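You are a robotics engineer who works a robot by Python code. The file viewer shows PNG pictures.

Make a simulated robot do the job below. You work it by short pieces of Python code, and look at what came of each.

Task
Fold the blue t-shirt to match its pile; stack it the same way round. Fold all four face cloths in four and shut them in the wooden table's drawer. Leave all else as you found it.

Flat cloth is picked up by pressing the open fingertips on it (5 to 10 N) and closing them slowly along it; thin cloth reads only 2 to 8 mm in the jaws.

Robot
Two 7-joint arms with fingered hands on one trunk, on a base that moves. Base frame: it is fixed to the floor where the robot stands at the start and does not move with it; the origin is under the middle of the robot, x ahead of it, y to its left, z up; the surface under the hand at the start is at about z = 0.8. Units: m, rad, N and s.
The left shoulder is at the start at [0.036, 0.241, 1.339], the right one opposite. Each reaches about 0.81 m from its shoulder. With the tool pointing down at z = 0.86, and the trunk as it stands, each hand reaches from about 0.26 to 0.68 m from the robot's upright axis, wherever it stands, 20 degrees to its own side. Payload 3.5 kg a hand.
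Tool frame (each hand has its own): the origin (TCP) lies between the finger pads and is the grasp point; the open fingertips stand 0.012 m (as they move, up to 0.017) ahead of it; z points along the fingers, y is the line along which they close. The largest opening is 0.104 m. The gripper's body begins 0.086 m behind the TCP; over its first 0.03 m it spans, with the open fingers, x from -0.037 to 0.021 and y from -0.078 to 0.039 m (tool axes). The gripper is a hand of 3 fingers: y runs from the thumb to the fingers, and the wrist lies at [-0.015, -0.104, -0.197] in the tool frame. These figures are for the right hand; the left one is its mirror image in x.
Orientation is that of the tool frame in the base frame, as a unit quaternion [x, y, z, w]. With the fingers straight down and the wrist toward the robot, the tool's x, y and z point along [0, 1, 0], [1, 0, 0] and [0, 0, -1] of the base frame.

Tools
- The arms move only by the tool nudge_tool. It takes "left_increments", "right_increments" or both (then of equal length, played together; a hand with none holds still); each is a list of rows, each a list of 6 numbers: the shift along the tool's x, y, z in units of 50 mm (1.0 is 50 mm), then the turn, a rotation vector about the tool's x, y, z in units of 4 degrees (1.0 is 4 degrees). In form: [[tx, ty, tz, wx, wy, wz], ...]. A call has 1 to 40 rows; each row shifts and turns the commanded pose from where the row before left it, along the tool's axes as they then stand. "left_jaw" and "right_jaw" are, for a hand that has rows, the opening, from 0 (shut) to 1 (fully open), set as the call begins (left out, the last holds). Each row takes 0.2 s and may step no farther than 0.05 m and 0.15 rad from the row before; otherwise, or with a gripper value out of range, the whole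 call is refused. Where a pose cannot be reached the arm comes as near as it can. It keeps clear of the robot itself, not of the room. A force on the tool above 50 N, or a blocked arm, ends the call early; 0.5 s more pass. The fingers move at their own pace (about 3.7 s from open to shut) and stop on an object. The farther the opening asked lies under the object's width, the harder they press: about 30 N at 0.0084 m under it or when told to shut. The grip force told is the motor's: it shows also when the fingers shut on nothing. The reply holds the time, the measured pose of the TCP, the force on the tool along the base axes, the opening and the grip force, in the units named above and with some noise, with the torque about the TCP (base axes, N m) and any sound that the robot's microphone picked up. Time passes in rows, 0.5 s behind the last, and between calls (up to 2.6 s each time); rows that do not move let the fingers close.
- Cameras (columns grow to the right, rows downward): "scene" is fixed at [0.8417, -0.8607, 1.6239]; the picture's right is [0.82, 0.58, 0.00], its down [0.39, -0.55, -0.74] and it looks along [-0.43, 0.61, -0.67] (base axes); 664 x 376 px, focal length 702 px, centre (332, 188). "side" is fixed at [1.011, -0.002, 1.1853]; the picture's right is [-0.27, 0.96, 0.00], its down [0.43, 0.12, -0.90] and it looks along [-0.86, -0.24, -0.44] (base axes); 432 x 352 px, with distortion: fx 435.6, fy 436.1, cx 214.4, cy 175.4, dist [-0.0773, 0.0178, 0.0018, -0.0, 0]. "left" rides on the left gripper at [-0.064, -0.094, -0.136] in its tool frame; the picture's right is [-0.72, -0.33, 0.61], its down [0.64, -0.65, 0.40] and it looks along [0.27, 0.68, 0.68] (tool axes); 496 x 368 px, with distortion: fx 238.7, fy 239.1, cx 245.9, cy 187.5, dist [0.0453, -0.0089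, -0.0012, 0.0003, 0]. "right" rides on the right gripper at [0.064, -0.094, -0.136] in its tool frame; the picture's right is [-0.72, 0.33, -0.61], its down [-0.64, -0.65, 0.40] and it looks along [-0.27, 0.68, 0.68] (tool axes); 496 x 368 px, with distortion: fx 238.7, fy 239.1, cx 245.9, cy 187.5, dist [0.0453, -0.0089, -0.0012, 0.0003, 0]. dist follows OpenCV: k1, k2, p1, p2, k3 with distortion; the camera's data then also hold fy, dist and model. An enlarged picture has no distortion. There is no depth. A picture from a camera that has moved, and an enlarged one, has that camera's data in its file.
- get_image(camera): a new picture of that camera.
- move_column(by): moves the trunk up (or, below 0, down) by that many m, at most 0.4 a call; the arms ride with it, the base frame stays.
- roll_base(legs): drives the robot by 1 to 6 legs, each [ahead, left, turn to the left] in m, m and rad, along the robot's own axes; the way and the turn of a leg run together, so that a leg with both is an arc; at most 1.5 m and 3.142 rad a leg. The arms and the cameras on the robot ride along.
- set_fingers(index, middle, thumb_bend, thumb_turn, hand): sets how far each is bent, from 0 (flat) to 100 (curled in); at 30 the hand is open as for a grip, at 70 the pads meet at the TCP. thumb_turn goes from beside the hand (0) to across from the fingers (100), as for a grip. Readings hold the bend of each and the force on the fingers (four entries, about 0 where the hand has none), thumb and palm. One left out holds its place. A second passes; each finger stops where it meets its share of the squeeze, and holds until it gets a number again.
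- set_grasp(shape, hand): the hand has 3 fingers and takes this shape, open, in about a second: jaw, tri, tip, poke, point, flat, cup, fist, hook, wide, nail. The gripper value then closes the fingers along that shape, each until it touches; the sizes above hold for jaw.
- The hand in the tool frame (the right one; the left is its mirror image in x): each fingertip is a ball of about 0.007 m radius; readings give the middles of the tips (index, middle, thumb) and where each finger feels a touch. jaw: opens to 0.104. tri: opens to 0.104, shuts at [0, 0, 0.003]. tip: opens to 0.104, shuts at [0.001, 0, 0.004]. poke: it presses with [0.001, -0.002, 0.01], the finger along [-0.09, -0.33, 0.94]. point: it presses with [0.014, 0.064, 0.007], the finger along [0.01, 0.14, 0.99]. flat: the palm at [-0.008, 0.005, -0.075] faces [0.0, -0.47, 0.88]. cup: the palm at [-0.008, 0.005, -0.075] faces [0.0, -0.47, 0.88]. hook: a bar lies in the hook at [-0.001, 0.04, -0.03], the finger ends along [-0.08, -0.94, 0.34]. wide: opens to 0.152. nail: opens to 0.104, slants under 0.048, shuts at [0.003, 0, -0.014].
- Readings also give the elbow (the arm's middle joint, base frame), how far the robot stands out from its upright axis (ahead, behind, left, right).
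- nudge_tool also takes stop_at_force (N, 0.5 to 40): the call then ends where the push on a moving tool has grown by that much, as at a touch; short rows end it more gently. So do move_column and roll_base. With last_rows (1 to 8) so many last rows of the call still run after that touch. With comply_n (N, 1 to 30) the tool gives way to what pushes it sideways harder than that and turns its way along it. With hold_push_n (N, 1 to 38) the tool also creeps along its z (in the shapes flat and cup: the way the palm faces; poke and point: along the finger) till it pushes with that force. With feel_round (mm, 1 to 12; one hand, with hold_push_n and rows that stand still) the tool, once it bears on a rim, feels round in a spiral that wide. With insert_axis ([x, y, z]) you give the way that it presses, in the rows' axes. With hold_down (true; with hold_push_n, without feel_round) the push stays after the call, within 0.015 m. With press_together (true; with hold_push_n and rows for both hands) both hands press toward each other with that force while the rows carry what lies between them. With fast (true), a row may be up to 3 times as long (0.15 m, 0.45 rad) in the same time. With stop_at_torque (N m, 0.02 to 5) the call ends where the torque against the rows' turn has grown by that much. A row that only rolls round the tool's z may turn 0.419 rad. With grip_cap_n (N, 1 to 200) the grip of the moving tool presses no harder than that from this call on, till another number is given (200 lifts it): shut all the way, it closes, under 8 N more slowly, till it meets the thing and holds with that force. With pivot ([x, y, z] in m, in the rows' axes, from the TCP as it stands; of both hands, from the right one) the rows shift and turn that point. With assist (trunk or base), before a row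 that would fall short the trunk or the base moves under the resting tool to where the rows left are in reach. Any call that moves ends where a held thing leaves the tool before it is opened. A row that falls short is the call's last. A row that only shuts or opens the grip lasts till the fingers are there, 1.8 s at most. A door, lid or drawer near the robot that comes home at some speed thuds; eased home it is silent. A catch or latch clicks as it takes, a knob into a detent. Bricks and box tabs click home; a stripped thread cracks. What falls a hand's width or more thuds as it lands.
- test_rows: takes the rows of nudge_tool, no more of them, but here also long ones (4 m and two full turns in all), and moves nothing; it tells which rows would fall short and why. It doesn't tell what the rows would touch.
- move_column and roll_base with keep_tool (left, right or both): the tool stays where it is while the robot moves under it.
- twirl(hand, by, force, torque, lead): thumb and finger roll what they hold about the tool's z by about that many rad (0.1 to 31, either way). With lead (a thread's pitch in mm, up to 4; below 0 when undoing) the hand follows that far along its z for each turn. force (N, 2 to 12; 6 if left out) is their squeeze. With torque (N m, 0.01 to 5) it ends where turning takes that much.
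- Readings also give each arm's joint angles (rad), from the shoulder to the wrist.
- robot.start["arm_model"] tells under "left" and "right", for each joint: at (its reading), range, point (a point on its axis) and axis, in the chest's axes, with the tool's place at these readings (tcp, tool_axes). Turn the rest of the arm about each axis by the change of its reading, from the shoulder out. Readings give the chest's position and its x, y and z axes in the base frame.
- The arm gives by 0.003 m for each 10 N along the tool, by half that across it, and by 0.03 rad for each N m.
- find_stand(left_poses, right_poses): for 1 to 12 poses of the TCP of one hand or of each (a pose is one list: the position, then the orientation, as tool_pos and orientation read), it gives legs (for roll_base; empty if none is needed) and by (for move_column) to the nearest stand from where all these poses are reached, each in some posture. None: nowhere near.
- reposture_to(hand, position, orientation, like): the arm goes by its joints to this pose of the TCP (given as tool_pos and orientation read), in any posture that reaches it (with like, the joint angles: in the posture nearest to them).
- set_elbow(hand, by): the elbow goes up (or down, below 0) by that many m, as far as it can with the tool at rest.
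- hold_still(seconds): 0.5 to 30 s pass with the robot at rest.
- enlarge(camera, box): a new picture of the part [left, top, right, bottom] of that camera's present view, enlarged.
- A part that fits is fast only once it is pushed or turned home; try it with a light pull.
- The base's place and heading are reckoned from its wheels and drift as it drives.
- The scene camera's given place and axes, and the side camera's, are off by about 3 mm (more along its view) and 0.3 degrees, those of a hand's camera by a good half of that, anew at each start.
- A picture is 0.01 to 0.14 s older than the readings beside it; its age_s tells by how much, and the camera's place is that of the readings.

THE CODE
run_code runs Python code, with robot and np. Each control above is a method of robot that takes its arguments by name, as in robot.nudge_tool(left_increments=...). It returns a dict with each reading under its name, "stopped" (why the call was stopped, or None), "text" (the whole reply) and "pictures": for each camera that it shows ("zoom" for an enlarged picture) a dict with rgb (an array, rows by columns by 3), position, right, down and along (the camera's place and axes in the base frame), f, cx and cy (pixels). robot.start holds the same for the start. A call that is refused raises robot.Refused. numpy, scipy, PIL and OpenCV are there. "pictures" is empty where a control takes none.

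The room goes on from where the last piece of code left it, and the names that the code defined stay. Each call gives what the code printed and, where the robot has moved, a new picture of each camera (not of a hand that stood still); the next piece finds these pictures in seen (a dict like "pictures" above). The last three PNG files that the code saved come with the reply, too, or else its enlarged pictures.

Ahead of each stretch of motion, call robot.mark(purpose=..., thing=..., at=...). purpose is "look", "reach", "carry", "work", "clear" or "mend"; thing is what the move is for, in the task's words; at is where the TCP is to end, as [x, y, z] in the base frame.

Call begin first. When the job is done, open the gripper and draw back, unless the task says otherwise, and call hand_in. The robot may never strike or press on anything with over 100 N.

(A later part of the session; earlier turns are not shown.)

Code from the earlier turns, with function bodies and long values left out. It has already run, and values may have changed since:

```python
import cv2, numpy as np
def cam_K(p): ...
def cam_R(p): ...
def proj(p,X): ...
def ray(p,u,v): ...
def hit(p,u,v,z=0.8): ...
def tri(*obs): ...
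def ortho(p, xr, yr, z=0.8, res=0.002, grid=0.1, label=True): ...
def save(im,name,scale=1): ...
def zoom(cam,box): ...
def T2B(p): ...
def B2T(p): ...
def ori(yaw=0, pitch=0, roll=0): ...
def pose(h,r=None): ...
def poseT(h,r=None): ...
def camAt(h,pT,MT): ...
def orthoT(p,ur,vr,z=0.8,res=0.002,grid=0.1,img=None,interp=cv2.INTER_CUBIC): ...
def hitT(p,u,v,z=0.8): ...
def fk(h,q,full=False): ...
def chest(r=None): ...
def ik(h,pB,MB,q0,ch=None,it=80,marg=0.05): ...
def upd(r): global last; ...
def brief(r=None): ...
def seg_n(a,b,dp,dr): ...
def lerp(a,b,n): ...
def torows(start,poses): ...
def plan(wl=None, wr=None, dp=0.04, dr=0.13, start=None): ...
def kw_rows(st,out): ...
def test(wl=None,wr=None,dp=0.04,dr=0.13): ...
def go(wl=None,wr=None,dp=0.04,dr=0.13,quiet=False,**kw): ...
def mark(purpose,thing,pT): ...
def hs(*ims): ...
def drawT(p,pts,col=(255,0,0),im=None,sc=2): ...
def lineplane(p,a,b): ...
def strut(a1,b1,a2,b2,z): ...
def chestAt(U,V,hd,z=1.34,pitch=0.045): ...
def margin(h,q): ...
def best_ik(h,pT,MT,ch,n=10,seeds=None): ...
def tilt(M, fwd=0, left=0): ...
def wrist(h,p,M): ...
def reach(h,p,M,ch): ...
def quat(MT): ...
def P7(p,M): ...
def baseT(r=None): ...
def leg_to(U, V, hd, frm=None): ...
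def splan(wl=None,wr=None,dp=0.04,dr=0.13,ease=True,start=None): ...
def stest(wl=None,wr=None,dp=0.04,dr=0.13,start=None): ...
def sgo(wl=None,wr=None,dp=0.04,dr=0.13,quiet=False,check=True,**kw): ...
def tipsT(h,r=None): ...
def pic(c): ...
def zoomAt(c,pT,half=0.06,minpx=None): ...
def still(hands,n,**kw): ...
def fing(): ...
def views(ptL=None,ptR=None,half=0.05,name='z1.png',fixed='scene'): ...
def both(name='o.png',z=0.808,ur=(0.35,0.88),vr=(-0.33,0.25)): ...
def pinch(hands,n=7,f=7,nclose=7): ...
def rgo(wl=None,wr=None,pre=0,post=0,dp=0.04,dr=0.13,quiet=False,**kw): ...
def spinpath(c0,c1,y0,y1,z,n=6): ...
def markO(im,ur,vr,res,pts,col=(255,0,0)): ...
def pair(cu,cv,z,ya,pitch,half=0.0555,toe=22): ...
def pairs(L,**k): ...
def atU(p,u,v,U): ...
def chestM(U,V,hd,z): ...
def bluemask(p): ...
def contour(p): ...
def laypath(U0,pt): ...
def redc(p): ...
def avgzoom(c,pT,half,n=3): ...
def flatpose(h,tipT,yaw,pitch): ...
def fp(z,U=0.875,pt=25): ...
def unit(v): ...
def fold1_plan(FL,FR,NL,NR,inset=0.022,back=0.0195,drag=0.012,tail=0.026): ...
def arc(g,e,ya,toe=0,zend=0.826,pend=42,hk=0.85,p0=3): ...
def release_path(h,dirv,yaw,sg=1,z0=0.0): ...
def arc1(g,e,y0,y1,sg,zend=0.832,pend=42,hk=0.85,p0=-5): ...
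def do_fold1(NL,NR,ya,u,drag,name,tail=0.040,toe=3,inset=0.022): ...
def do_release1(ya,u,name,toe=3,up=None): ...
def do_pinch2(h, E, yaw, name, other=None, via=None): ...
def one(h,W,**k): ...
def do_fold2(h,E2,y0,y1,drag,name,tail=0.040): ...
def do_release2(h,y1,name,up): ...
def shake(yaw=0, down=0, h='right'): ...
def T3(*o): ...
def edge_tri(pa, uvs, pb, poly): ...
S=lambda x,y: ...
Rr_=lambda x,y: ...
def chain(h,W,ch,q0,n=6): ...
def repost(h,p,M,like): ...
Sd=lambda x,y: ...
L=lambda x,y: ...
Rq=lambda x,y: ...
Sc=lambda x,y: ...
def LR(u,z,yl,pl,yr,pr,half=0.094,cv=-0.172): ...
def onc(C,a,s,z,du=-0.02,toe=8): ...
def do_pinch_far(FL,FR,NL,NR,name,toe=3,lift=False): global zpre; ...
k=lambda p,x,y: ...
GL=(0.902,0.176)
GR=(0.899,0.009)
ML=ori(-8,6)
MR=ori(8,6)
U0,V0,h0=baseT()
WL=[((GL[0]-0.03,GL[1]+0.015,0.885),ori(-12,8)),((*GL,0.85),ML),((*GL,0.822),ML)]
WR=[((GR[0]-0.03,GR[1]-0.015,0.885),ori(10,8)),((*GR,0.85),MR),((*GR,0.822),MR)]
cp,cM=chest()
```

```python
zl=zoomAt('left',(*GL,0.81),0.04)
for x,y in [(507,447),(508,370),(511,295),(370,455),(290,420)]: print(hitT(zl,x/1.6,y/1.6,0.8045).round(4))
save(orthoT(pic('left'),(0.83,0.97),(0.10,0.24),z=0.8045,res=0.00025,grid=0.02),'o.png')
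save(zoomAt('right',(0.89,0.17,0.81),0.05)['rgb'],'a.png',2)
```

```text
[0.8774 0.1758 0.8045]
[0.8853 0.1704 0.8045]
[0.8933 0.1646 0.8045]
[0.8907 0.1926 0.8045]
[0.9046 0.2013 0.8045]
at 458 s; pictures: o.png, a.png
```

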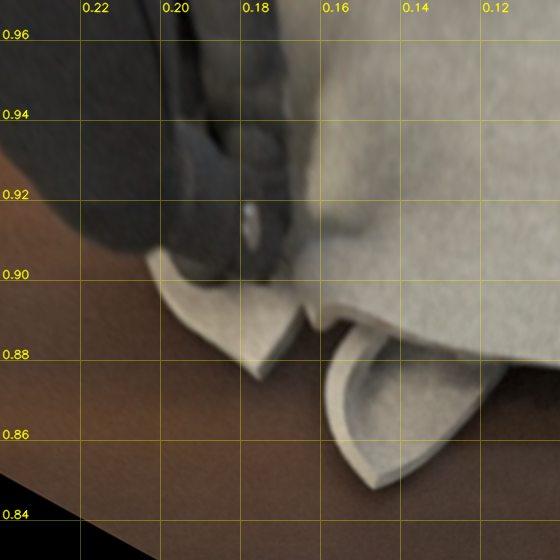

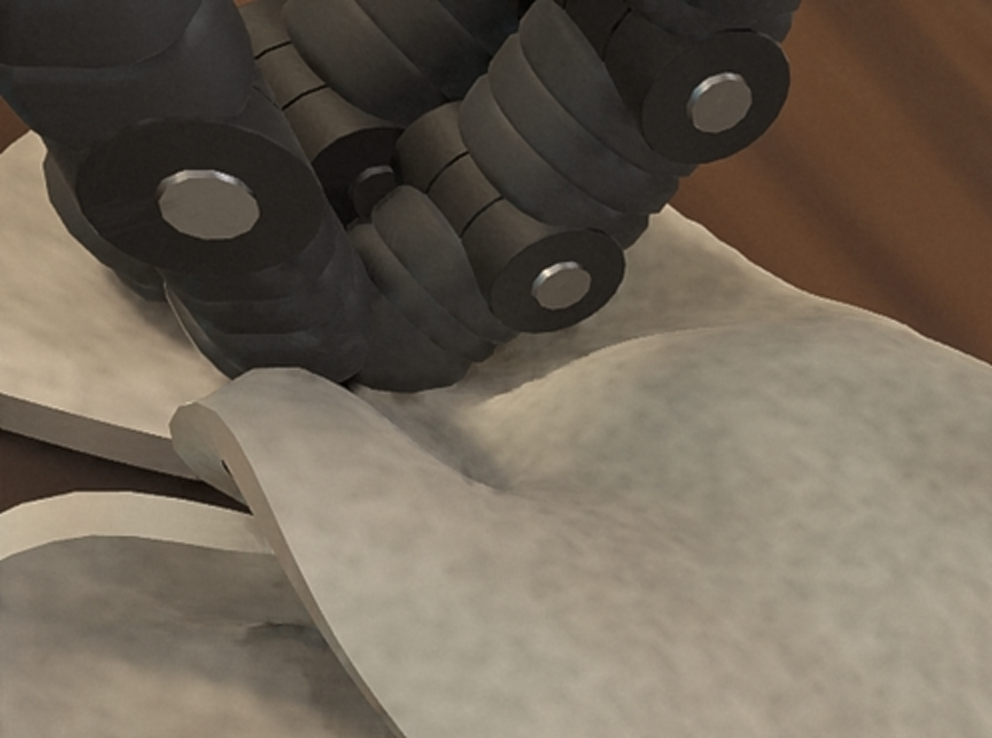

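```python
mark('mend','the left corner of the beige cloth',(0.90,0.18,0.84))
p=poseT('left')[0]
one('left',[((p[0],p[1]+0.002,0.83),None),((p[0]-0.004,p[1]+0.006,0.842),ori(-8,3))],dp=0.008,post=2,left_jaw=0.27)
zl=zoomAt('left',(0.90,0.18,0.805),0.05)
save(hs(cv2.resize(zl['rgb'],None,fx=1.5,fy=1.5),orthoT(zl,(0.83,0.97),(0.10,0.24),z=0.8045,res=0.00025,grid=0.02),orthoT(pic('right'),(0.83,0.97),(0.10,0.24),z=0.8045,res=0.00025,grid=0.02)),'o.png')
```

```text
t=459.5 stop=None base=[0.1634, -0.0263, -0.352] chest=[0.2559, -0.0605, 1.0632]
 left T=[0.8989 0.1816 0.839 ] ypr=[-8.2 -2.7  0.4] F=[-0.4, 0.2, -0.6] w=0.0284 g=0.1 q=[1.862, 0.45, -1.703, 1.196, 1.157, -0.922, 0.784]
 right T=[0.8999 0.0082 0.8141] ypr=[ 7.7 -6.  -0.1] F=[-1.1, -1.0, 7.4] w=0.0000 g=30.4 q=[1.541, 0.094, -1.194, 1.014, 0.623, -1.126, 0.785]
at 459 s; pictures: scene, left, side, o.png
```

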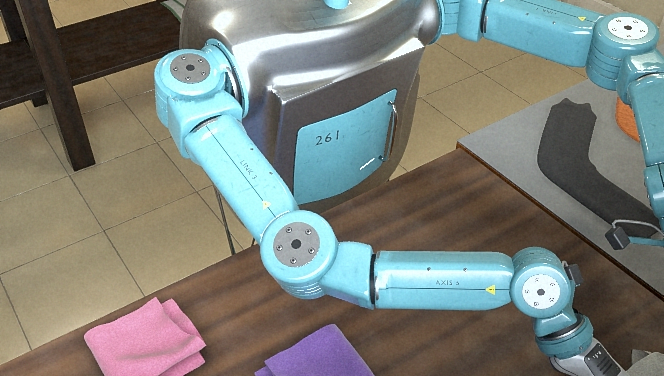

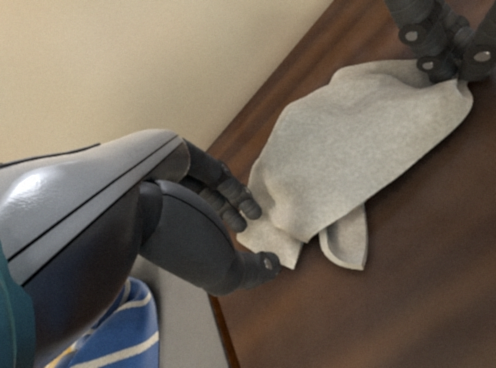

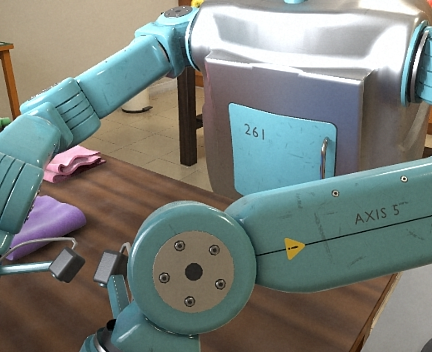

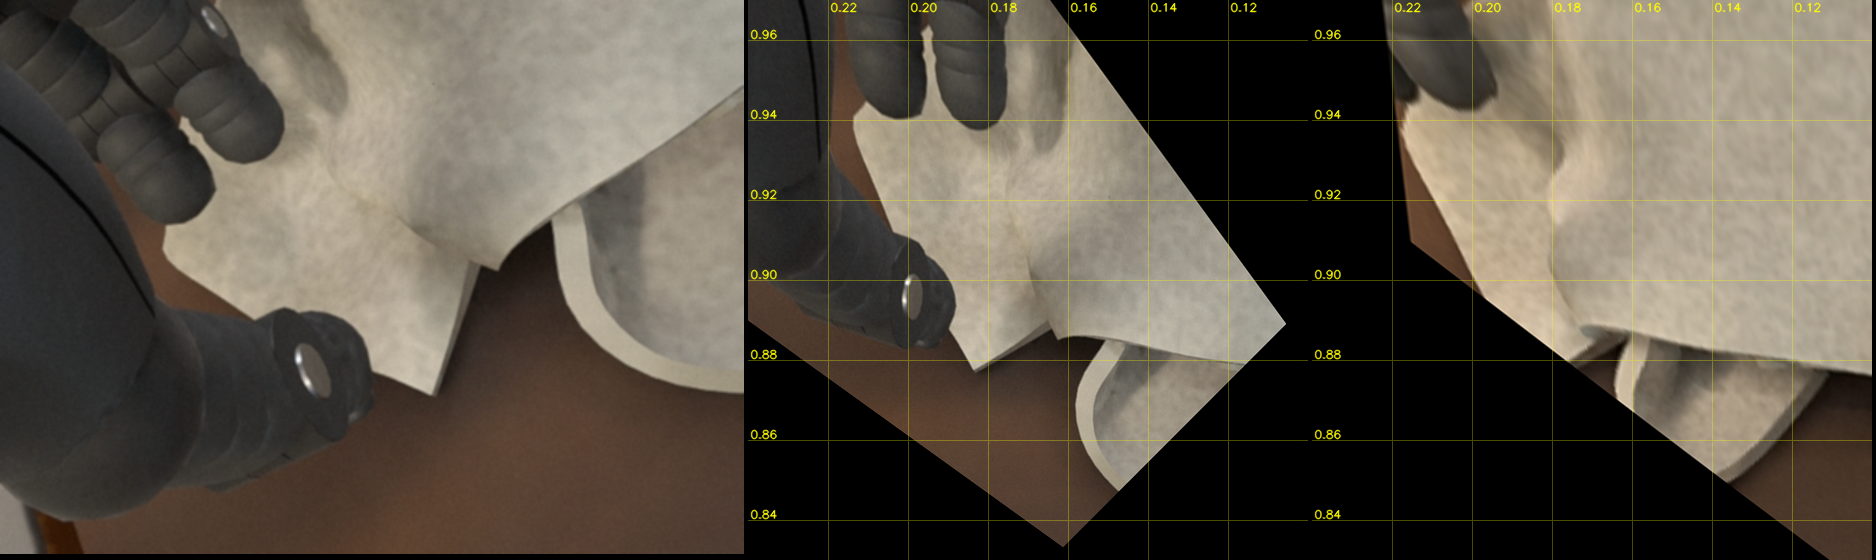

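```python
GL=(0.9055,0.1825); ML=ori(-1,2)
one('left',[((*GL,0.832),ML),((*GL,0.819),ML)],dp=0.012)
print(tipsT('left'))
z0=zoomAt('left',(*GL,0.81),0.04)
mark('work','pinch the beige cloth',(*GL,0.812))
pinch(('left',),n=6,f=7,nclose=7)
save(hs(z0['rgb'],zoomAt('left',(*GL,0.81),0.04)['rgb'],zoomAt('right',(*GL,0.81),0.04)['rgb']),'a.png',1.25)
```

```text
t=460.5 stop=None base=[0.1634, -0.0263, -0.352] chest=[0.2559, -0.0605, 1.0632]
 left T=[0.9056 0.1823 0.8186] ypr=[-1.  -2.2 -0.1] F=[0.2, 0.0, 0.6] w=0.0284 g=0.2 q=[1.827, 0.4, -1.712, 1.131, 1.091, -0.949, 0.922]
 right T=[0.8999 0.0082 0.8141] ypr=[ 7.7 -6.  -0.1] F=[-0.7, -1.1, 7.3] w=0.0000 g=29.7 q=[1.541, 0.094, -1.194, 1.014, 0.623, -1.126, 0.785]
[[0.92603228 0.17556032 0.81508182]
 [0.92753191 0.19303709 0.81519878]
 [0.88401235 0.18249253 0.81518474]]
press z {'left': np.float64(0.8143)}
t=465.1 stop=None base=[0.1634, -0.0263, -0.352] chest=[0.2554, -0.0604, 1.0633]
 left T=[0.9062 0.1815 0.8147] ypr=[-0.9 -2.3 -0.3] F=[-0.8, 1.2, 7.2] w=0.0000 g=30.1 q=[1.815, 0.396, -1.709, 1.122, 1.082, -0.941, 0.922]
 right T=[0.8997 0.0082 0.8142] ypr=[ 7.7 -6.1 -0.1] F=[0.2, -0.9, 6.7] w=0.0000 g=30.5 q=[1.541, 0.094, -1.194, 1.012, 0.621, -1.124, 0.785]
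   left bend [70.0, 71.0, 70.0, 100.0] ff [0.0, 0.0, 0.0, 0.0, 0.0, 0.0] tips [[0.9083, 0.1742, 0.8118], [0.9093, 0.191, 0.8108], [0.8985, 0.1825, 0.81]]
   right bend [68.0, 72.0, 70.0, 100.0] ff [0.0, 0.1, 0.1, 0.0, 0.1, 0.0] tips [[0.904, 0.0158, 0.8099], [0.9, -0.0023, 0.8127], [0.8911, 0.0071, 0.8091]]
at 465 s; pictures: scene, left, side, a.png
```

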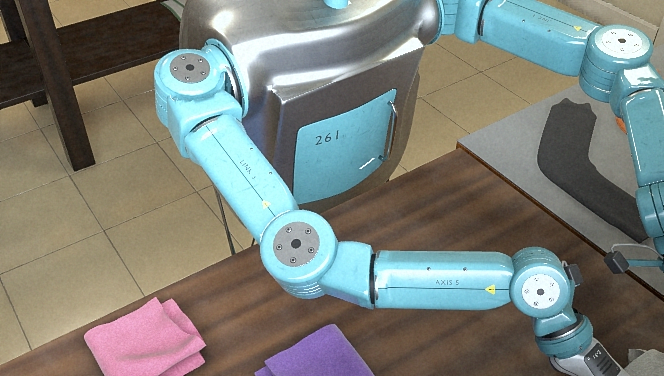

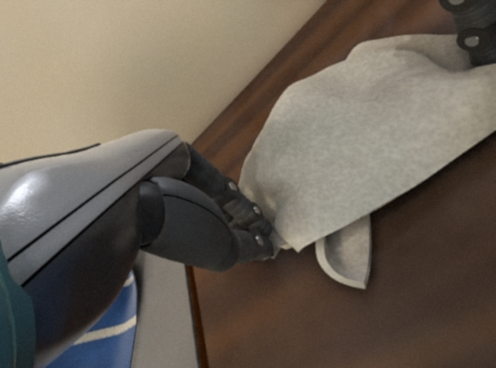

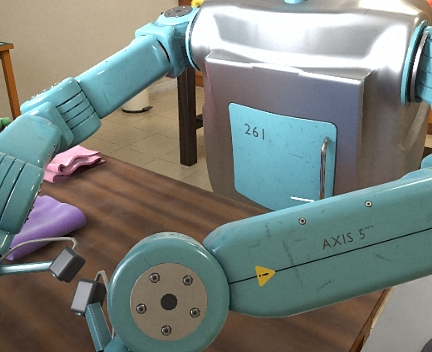

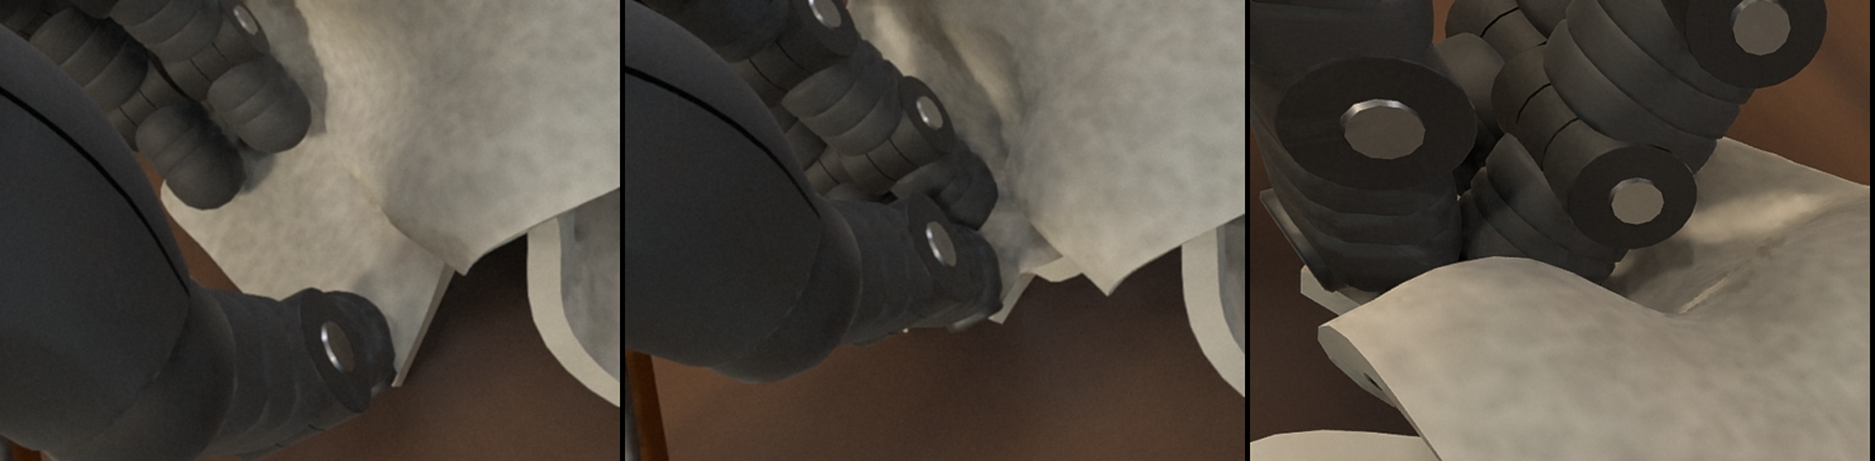

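```python
mark('carry','the beige cloth',(0.64,0.14,1.09))
rgo([((0.90,0.183,0.855),ori(-3,4))],[((0.896,0.005,0.855),ori(7,6))],dp=0.014)
fing()
save(hs(zoomAt('left',poseT('left')[0],0.05)['rgb'],zoomAt('right',poseT('left')[0],0.05)['rgb'],zoomAt('right',poseT('right')[0],0.05)['rgb']),'a.png',1.25)
```

```text
t=466.2 stop=None base=[0.1634, -0.0263, -0.352] chest=[0.2568, -0.0606, 1.063]
 left T=[0.9    0.1836 0.8511] ypr=[-2.7 -3.7  0.2] F=[1.0, -0.3, 0.3] w=0.0000 g=29.8 q=[1.873, 0.45, -1.681, 1.229, 1.08, -0.993, 0.913]
 right T=[0.8962 0.0057 0.8502] ypr=[ 7.3 -5.8 -0.1] F=[0.8, -0.4, -0.4] w=0.0000 g=27.2 q=[1.59, 0.112, -1.161, 1.072, 0.649, -1.216, 0.78]
   left bend [71.0, 71.0, 70.0, 100.0] ff [0.1, 0.1, 0.1, 0.0, 0.0, 0.0] tips [[0.902, 0.1763, 0.8482], [0.9035, 0.193, 0.8473], [0.8925, 0.1849, 0.8462]]
   right bend [70.0, 73.0, 70.0, 100.0] ff [0.0, 0.0, 0.0, 0.0, 0.0, 0.0] tips [[0.8988, 0.0132, 0.8466], [0.896, -0.0051, 0.8488], [0.8974, 0.005, 0.8486]]
at 467 s; pictures: scene, right, left, side, a.png
```

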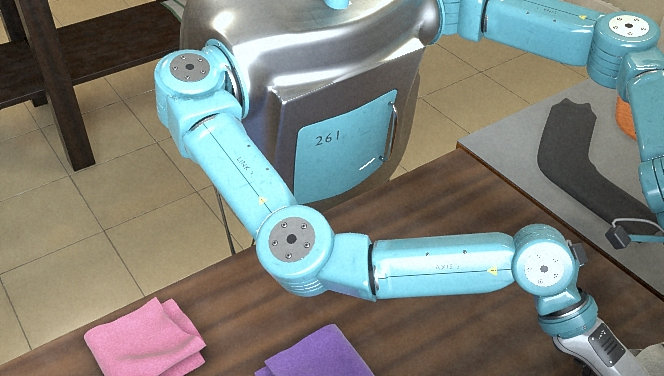

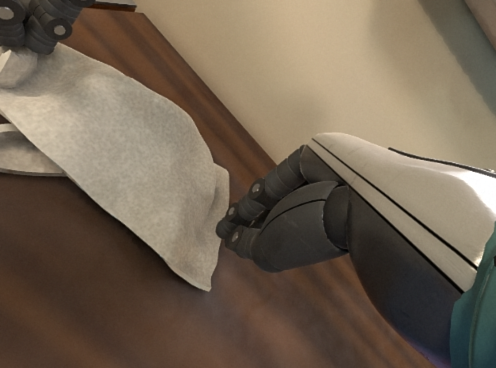

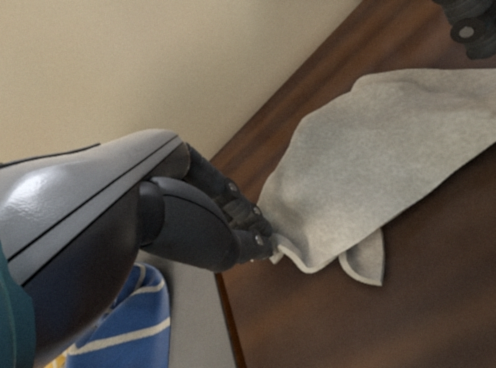

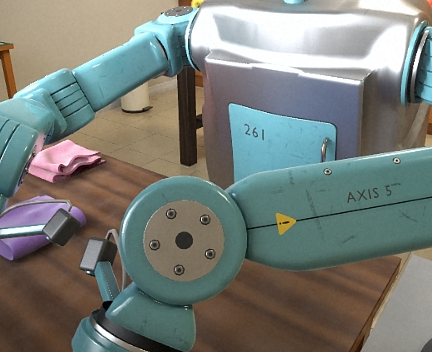

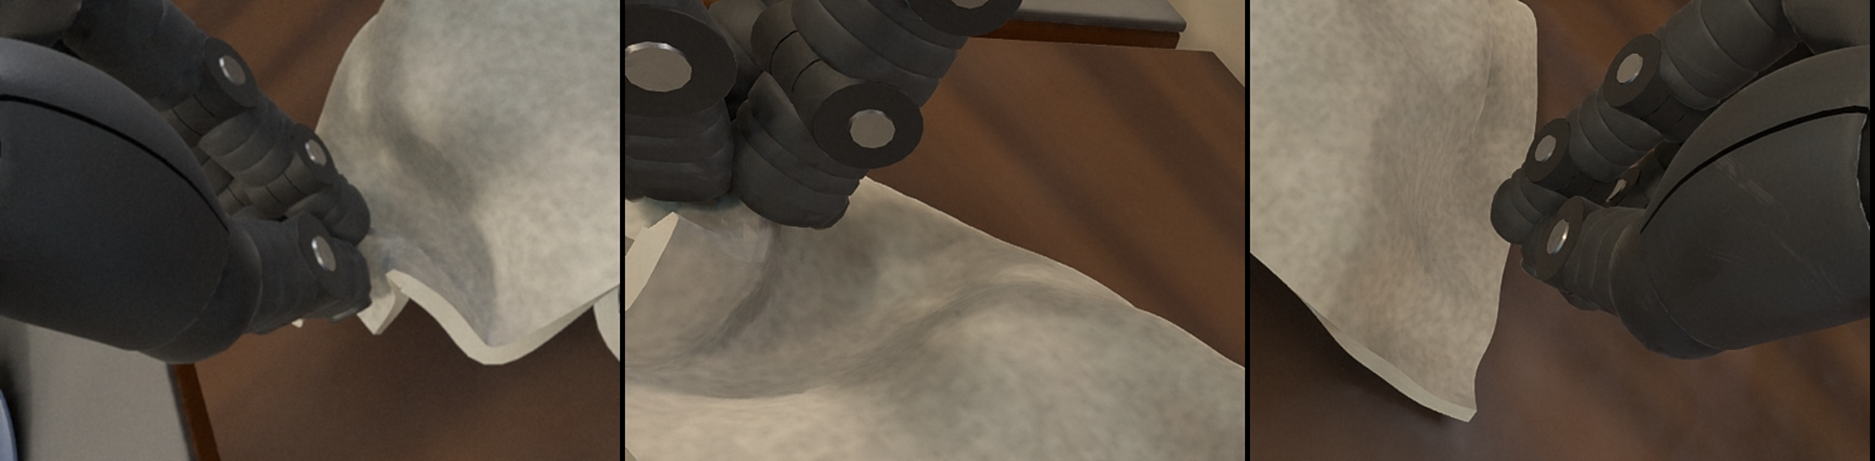

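```python
zr=avgzoom('right',(0.90,0.03,0.815),0.06); zl=avgzoom('left',(0.90,0.05,0.815),0.06)
save(hs(zr['rgb'],zl['rgb']),'a.png',1.9)
save(orthoT(zr,(0.84,0.98),(-0.03,0.11),z=0.8045,res=0.00025,grid=0.02),'o.png')
```

```text
at 467 s; pictures: a.png, o.png
```

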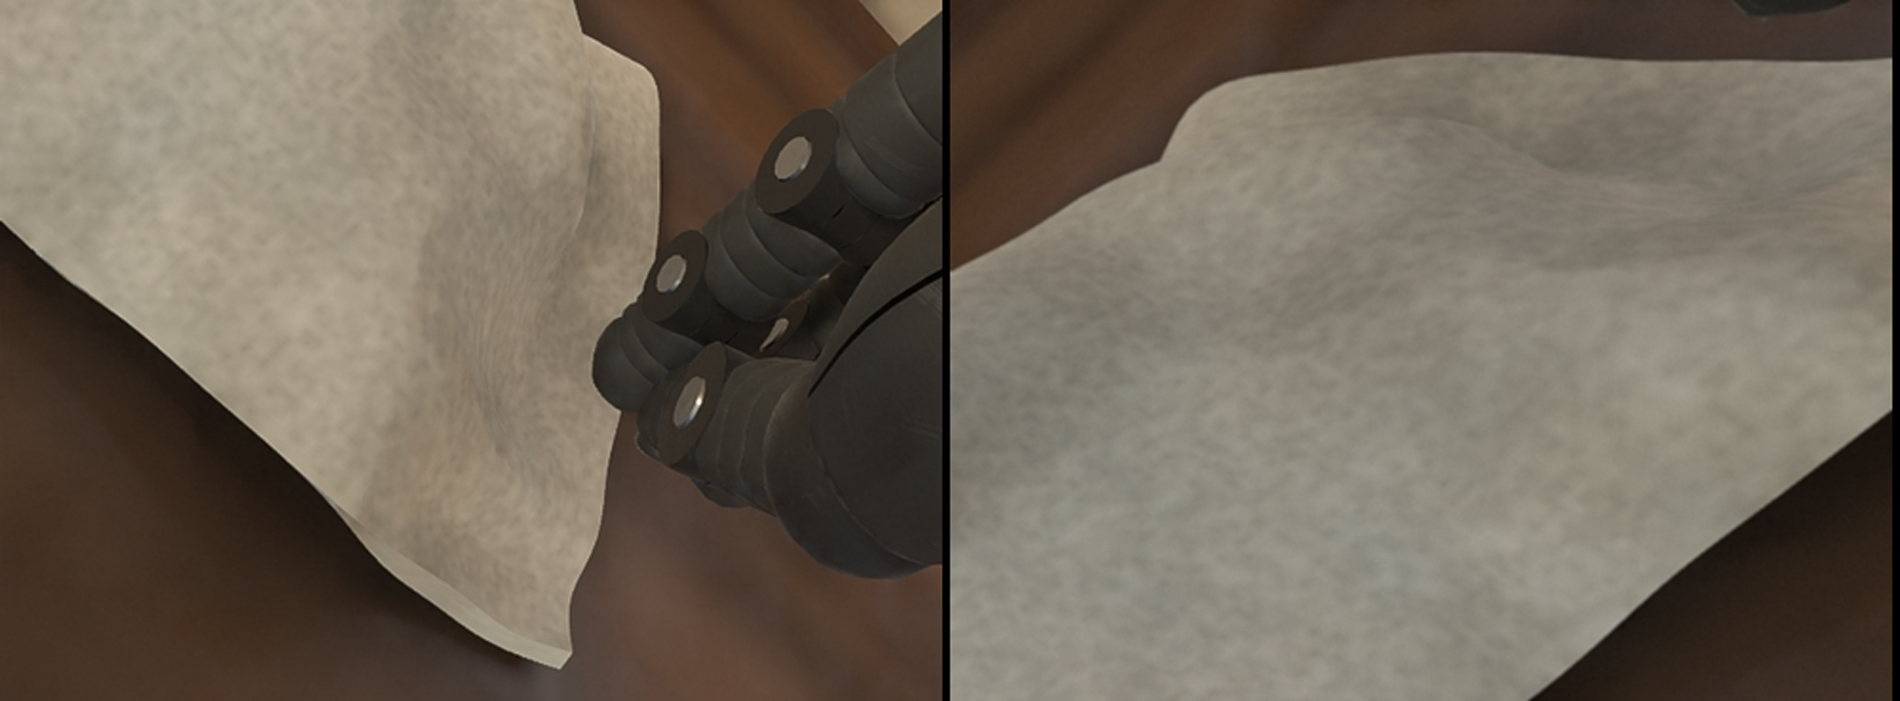

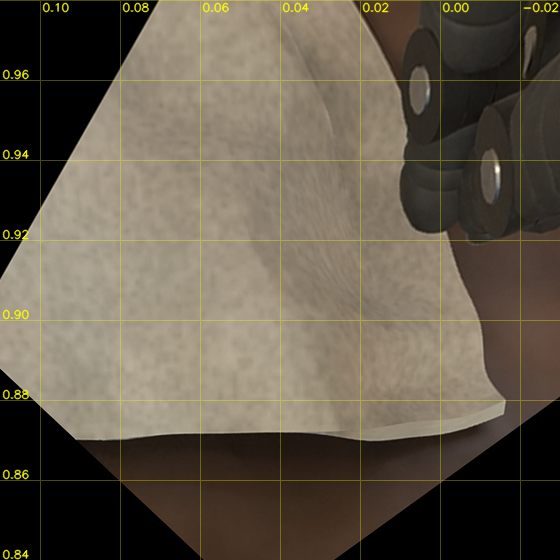

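```python
GR=(0.904,0.009); MR=ori(12,2)
mark('mend','the right corner of the beige cloth',(*GR,0.815))
one('right',[((*GR,0.845),MR),((*GR,0.820),MR)],pre=3,dp=0.01,right_jaw=0.36)
print(tipsT('right'))
z0=zoomAt('right',(*GR,0.81),0.045)
still(('right',),6,hold_push_n=7); still(('right',),9,hold_push_n=7,right_jaw=0.0); brief(); fing()
save(hs(z0['rgb'],zoomAt('right',(*GR,0.81),0.04)['rgb'],zoomAt('left',(*GR,0.81),0.04)['rgb']),'a.png',1.25)
```

```text
t=469.7 stop=None base=[0.1634, -0.0263, -0.352] chest=[0.2567, -0.0607, 1.0631]
 left T=[0.9001 0.1834 0.8508] ypr=[-2.7 -3.7  0.2] F=[0.5, 0.0, -0.4] w=0.0000 g=29.8 q=[1.871, 0.45, -1.681, 1.227, 1.08, -0.993, 0.913]
 right T=[0.9041 0.0082 0.8196] ypr=[11.7 -1.7  0. ] F=[0.5, -0.1, 0.3] w=0.0391 g=0.1 q=[1.58, 0.042, -1.141, 0.867, 0.738, -1.122, 0.59]
[[0.92816367 0.02002059 0.81627387]
 [0.93213391 0.00225635 0.81636865]
 [0.87760315 0.00325305 0.81569625]]
t=475.5 stop=None base=[0.1634, -0.0263, -0.352] chest=[0.2561, -0.0605, 1.0632]
 left T=[0.8996 0.1833 0.8512] ypr=[-2.7 -3.7  0.2] F=[0.6, -0.3, -0.1] w=0.0000 g=29.8 q=[1.871, 0.45, -1.681, 1.227, 1.08, -0.993, 0.913]
 right T=[0.9051 0.0083 0.8158] ypr=[11.7 -2.  -0. ] F=[0.0, -1.1, 7.3] w=0.0000 g=30.2 q=[1.574, 0.037, -1.14, 0.853, 0.733, -1.11, 0.586]
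   left bend [71.0, 71.0, 70.0, 100.0] ff [0.0, 0.1, 0.0, 0.1, 0.1, 0.0] tips [[0.9015, 0.176, 0.8483], [0.9031, 0.1928, 0.8474], [0.892, 0.1846, 0.8463]]
   right bend [70.0, 72.0, 67.0, 100.0] ff [0.0, 0.1, 0.0, 0.0, 0.0, 0.0] tips [[0.9055, 0.0145, 0.8112], [0.9074, -0.002, 0.8119], [0.8919, 0.0069, 0.8116]]
at 476 s; pictures: scene, right, side, a.png
```

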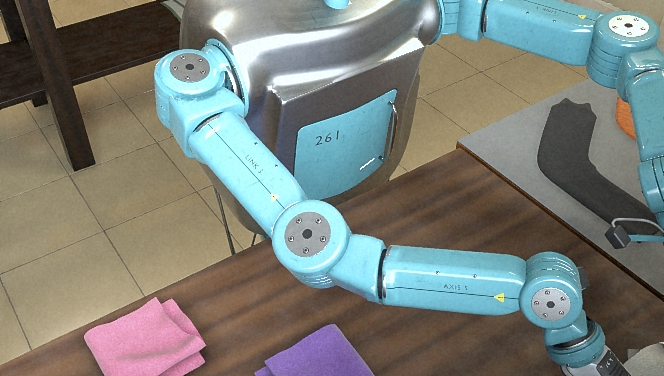

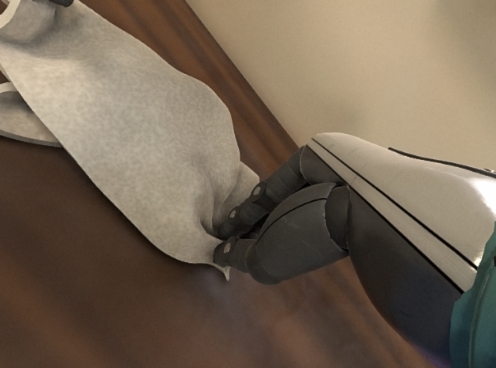

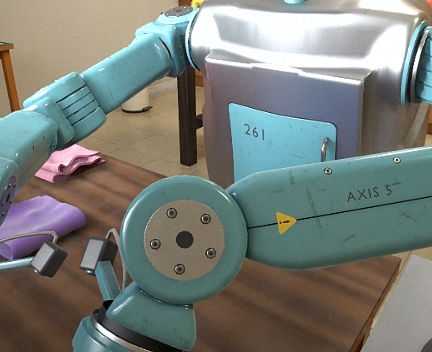

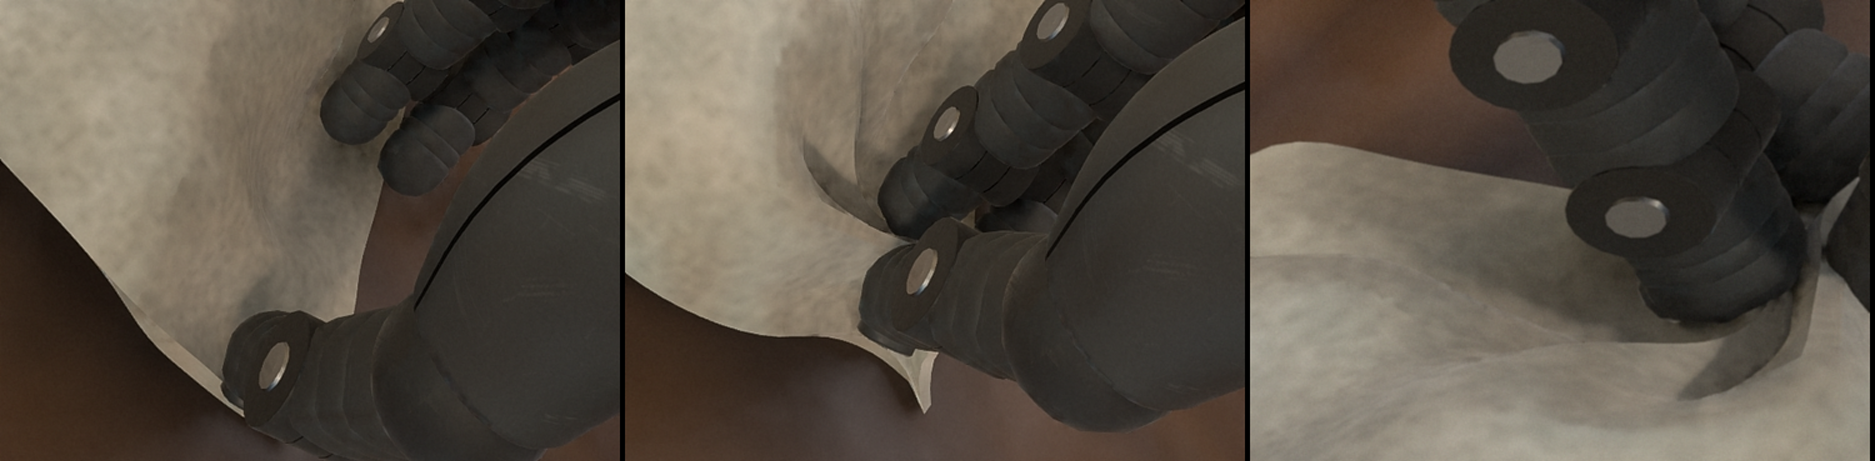

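```python
mark('carry','the beige cloth',(0.64,0.13,1.09))
WL=[((0.897,0.184,0.865),ori(-3,4)),((0.86,0.172,0.92),ori(-5,4)),((0.80,0.15,0.96),ori(-6,4))]
WR=[((0.90,0.004,0.85),ori(10,3)),((0.86,-0.018,0.92),ori(8,4)),((0.80,-0.043,0.96),ori(6,4))]
rgo(WL,WR,dp=0.022); fing()
```

```text
t=478.0 stop=None base=[0.1634, -0.0263, -0.352] chest=[0.2568, -0.0606, 1.0632]
 left T=[0.8005 0.1513 0.9589] ypr=[-6.  -4.  -0.3] F=[0.1, -0.1, 0.1] w=0.0000 g=29.8 q=[2.101, 0.597, -1.62, 1.714, 1.173, -1.265, 1.096]
 right T=[ 0.7999 -0.0435  0.955 ] ypr=[ 6.2 -4.   0.1] F=[1.3, -0.3, -0.5] w=0.0000 g=29.9 q=[1.66, 0.363, -1.03, 1.658, 0.794, -1.656, 0.916]
   left bend [71.0, 71.0, 70.0, 100.0] ff [0.0, 0.1, 0.0, 0.0, 0.1, 0.0] tips [[0.802, 0.1439, 0.9561], [0.8034, 0.1599, 0.9552], [0.793, 0.153, 0.954]]
   right bend [70.0, 72.0, 68.0, 100.0] ff [0.0, 0.1, 0.0, 0.0, 0.0, 0.0] tips [[0.801, -0.0373, 0.9504], [0.8014, -0.054, 0.9511], [0.7868, -0.0436, 0.9504]]
at 478 s; pictures: scene, right, left, side
```

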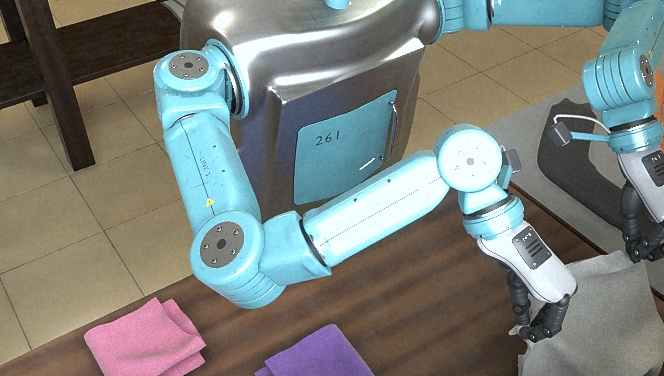

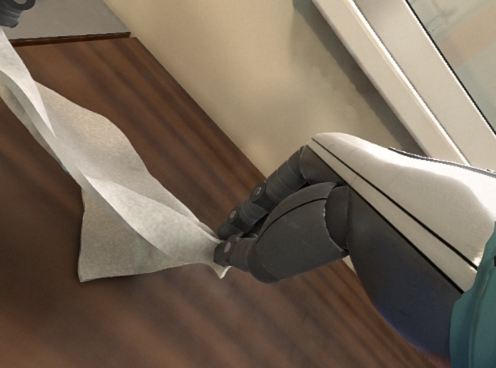

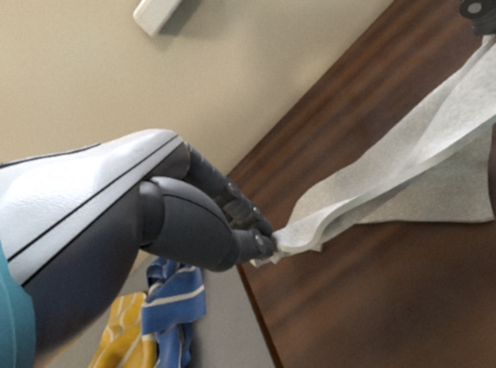

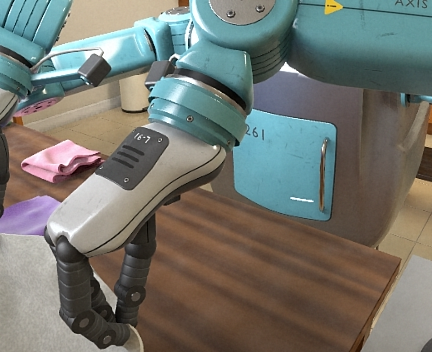

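```python
r=upd(robot.move_column(by=0.13)); brief(); print(r['text'][:200])
save(hs(zoomAt('scene',[0.80,0.05,0.98],0.17)['rgb'],pic('right')['rgb']),'a.png',1.5)
```

```text
t=480.6 stop=None base=[0.1635, -0.0263, -0.352] chest=[0.2129, -0.0445, 1.193]
 left T=[0.801  0.1509 1.0878] ypr=[-6.1 -4.2  0.1] F=[0.5, -0.1, 0.1] w=0.0000 g=30.2 q=[1.548, 0.417, -1.023, 1.482, 0.833, -1.522, 0.754]
 right T=[ 0.8009 -0.043   1.085 ] ypr=[ 6.4 -3.9  0.1] F=[0.8, -0.3, -0.4] w=0.0000 g=31.0 q=[1.391, 0.162, -0.737, 1.412, 0.529, -1.674, 0.616]
time: 480.6
left_tool_pos: [0.8041, -0.1336, 1.0878]
left_orientation: [0.848, 0.528, 0.02, 0.031]
left_force: [0.5, -0.1, 0.1]
left_ft_torque: [0.0, 0.09, 0.0]
left_gripper_width: 0.0
left_grasp_forc
at 481 s; pictures: scene, right, left, side, a.png
```

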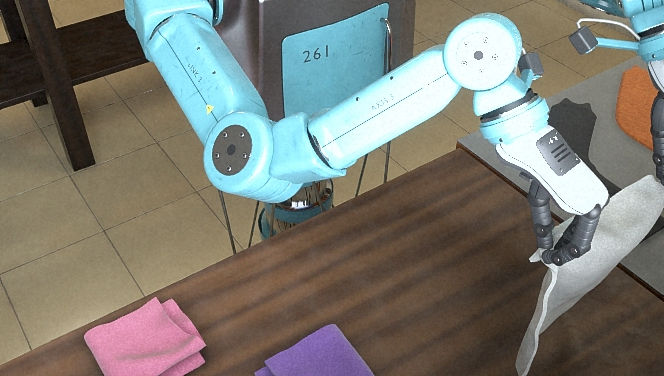

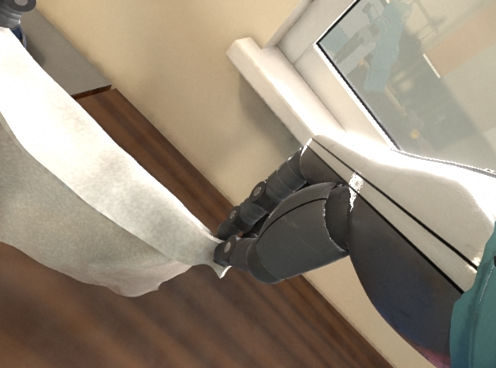

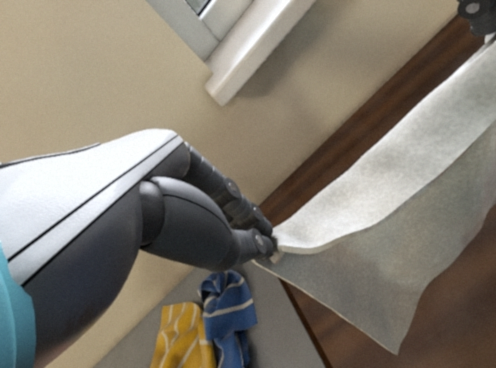

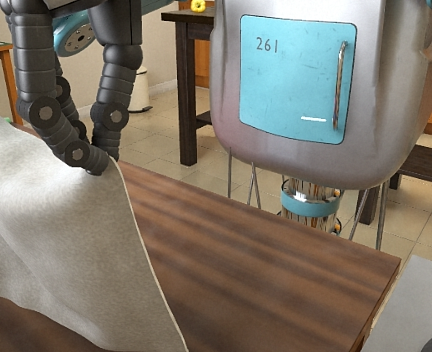

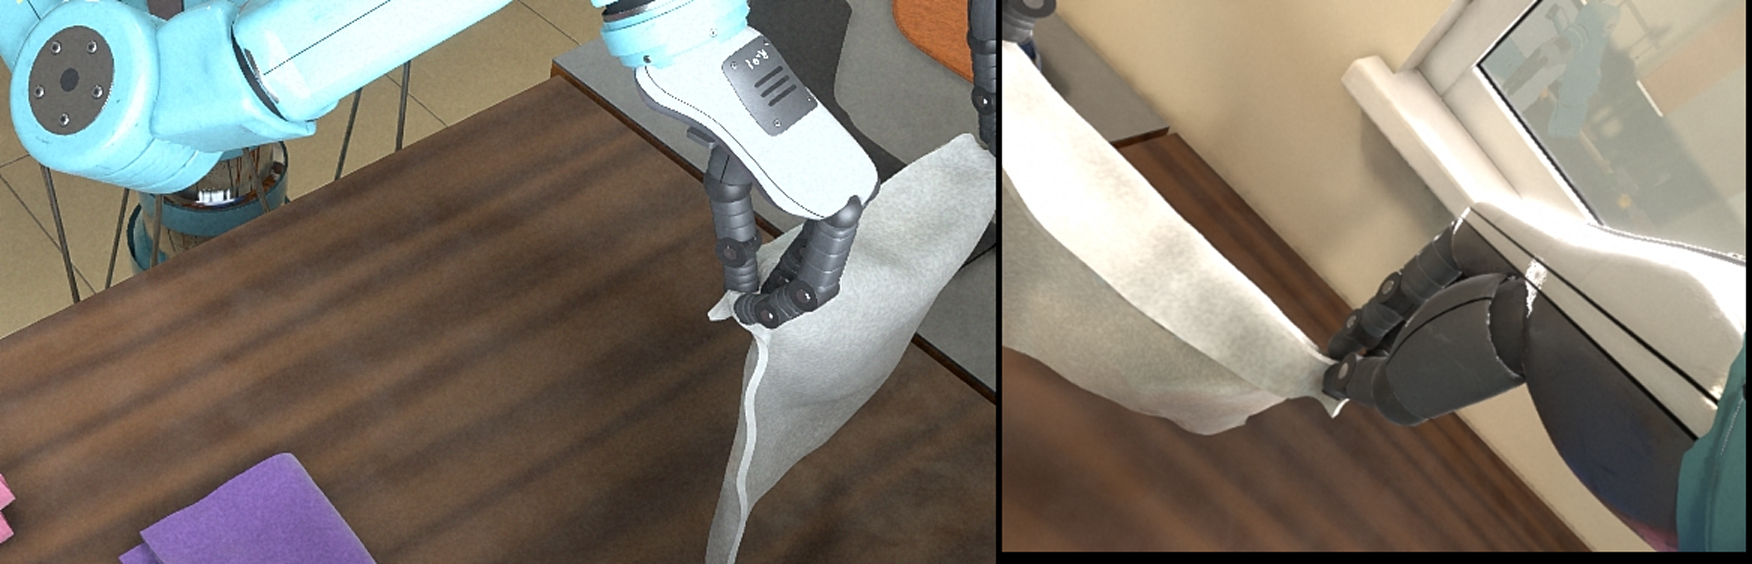

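```python
def LR2(u,z,p,cv=0.045,half=0.097,toe=5): return ((u,cv+half,z),ori(-toe,p)),((u,cv-half,z),ori(toe,p))
P1=[LR2(0.835,1.05,5,0.05),LR2(0.81,1.005,8,0.048),LR2(0.75,0.945,16),LR2(0.68,0.885,26),LR2(0.612,0.836,34)]
mark('carry','lay the beige cloth flat',P1[-1][0][0])
if stest([p[0] for p in P1],[p[1] for p in P1],dp=0.022,dr=0.1):
    rgo([p[0] for p in P1],[p[1] for p in P1],dp=0.022,dr=0.1)
    both('o.png',z=0.805,ur=(0.5,0.92),vr=(-0.2,0.25))
```

```text
17 rows: ['every row is in reach']
t=485.5 stop=None base=[0.1634, -0.0263, -0.352] chest=[0.2123, -0.0444, 1.1929]
 left T=[0.6101 0.1421 0.8385] ypr=[ -5.2 -33.9   0. ] F=[-1.7, -0.2, -1.7] w=0.0000 g=29.7 q=[0.667, 0.714, -1.452, 2.178, -0.632, -1.344, 1.534]
 right T=[ 0.611  -0.052   0.8368] ypr=[  4.9 -33.8   0. ] F=[2.8, -1.1, -0.4] w=0.0000 g=30.4 q=[0.422, 0.559, -1.185, 2.129, -0.698, -1.248, 1.316]
at 486 s; pictures: scene, right, left, side, o.png
```

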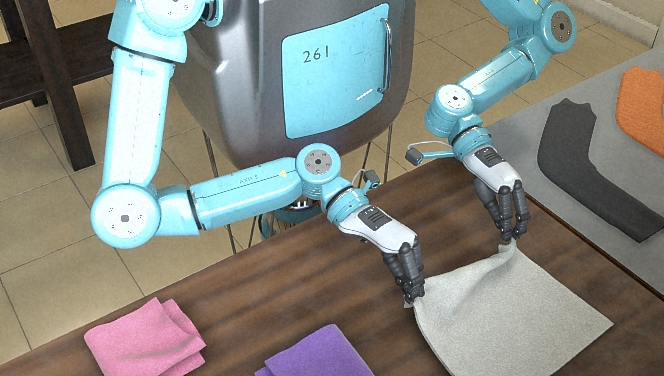

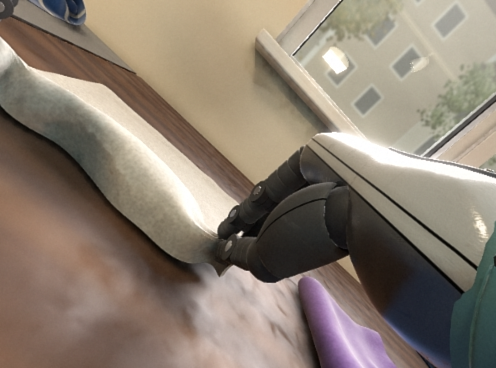

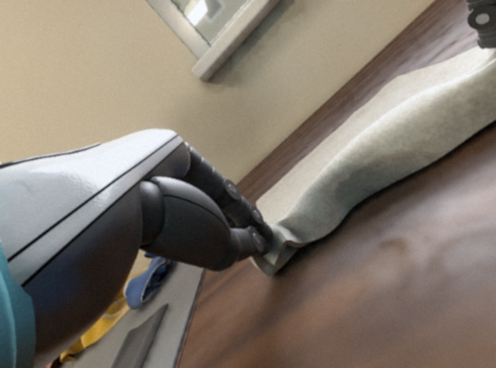

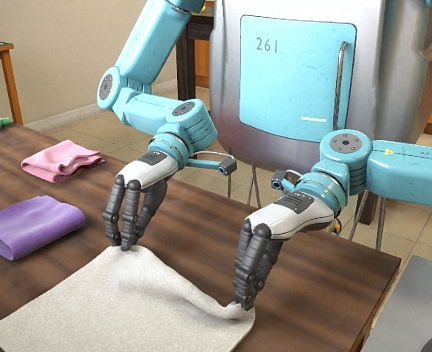

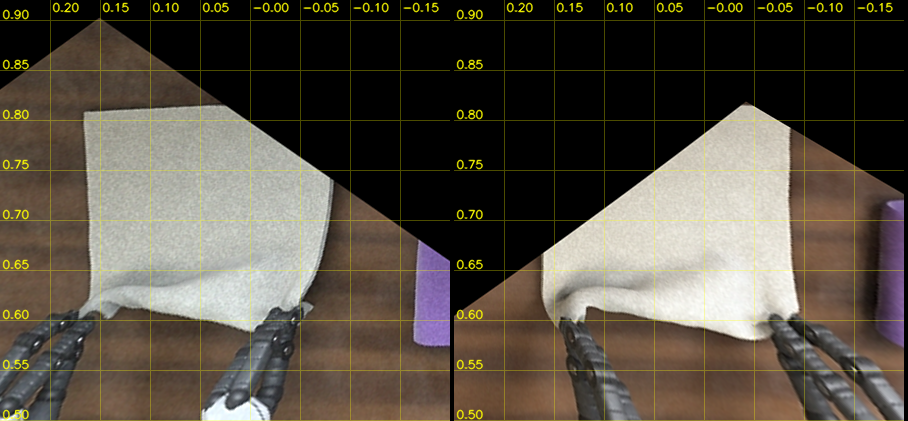

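```python
P=[LR2(0.622,0.828,28,half=0.099),LR2(0.634,0.824,22,half=0.101)]
rgo([p[0] for p in P],[p[1] for p in P],dp=0.008,dr=0.06,quiet=True)
z0=zoomAt('side',(0.63,0.10,0.81),0.06)
mark('clear','the beige cloth',(0.66,0.15,0.94))
P=[LR2(0.634,0.838,18,half=0.101)]
rgo([p[0] for p in P],[p[1] for p in P],pre=2,post=1,dp=0.005,dr=0.04,quiet=True,left_jaw=0.26,right_jaw=0.26)
P=[LR2(0.636,0.88,10,half=0.105,toe=10),LR2(0.655,0.94,5,half=0.115,toe=20)]
rgo([p[0] for p in P],[p[1] for p in P],dp=0.025)
ur,vr=(0.52,0.88),(-0.13,0.21)
save(np.vstack([hs(orthoT(pic('left'),ur,vr,z=0.8045,res=0.0006,grid=0.05),orthoT(pic('right'),ur,vr,z=0.8045,res=0.0006,grid=0.05)),hs(orthoT(pic('scene'),ur,vr,z=0.8045,res=0.0006,grid=0.05),orthoT(pic('side'),ur,vr,z=0.8045,res=0.0006,grid=0.05))]),'o.png')
```

```text
t=491.1 stop=None base=[0.1634, -0.0263, -0.352] chest=[0.2121, -0.0443, 1.1931]
 left T=[0.6549 0.1596 0.9402] ypr=[-20.1  -5.   -0.1] F=[-0.7, -0.5, -0.7] w=0.0276 g=0.1 q=[1.169, 0.798, -1.175, 2.168, 0.677, -1.312, 0.935]
 right T=[ 0.655  -0.0703  0.9398] ypr=[20.3 -5.2  0.2] F=[0.6, -0.2, -0.6] w=0.0270 g=0.1 q=[0.902, 0.574, -0.862, 2.142, 0.545, -1.511, 0.733]
at 491 s; pictures: scene, right, left, side, o.png
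```

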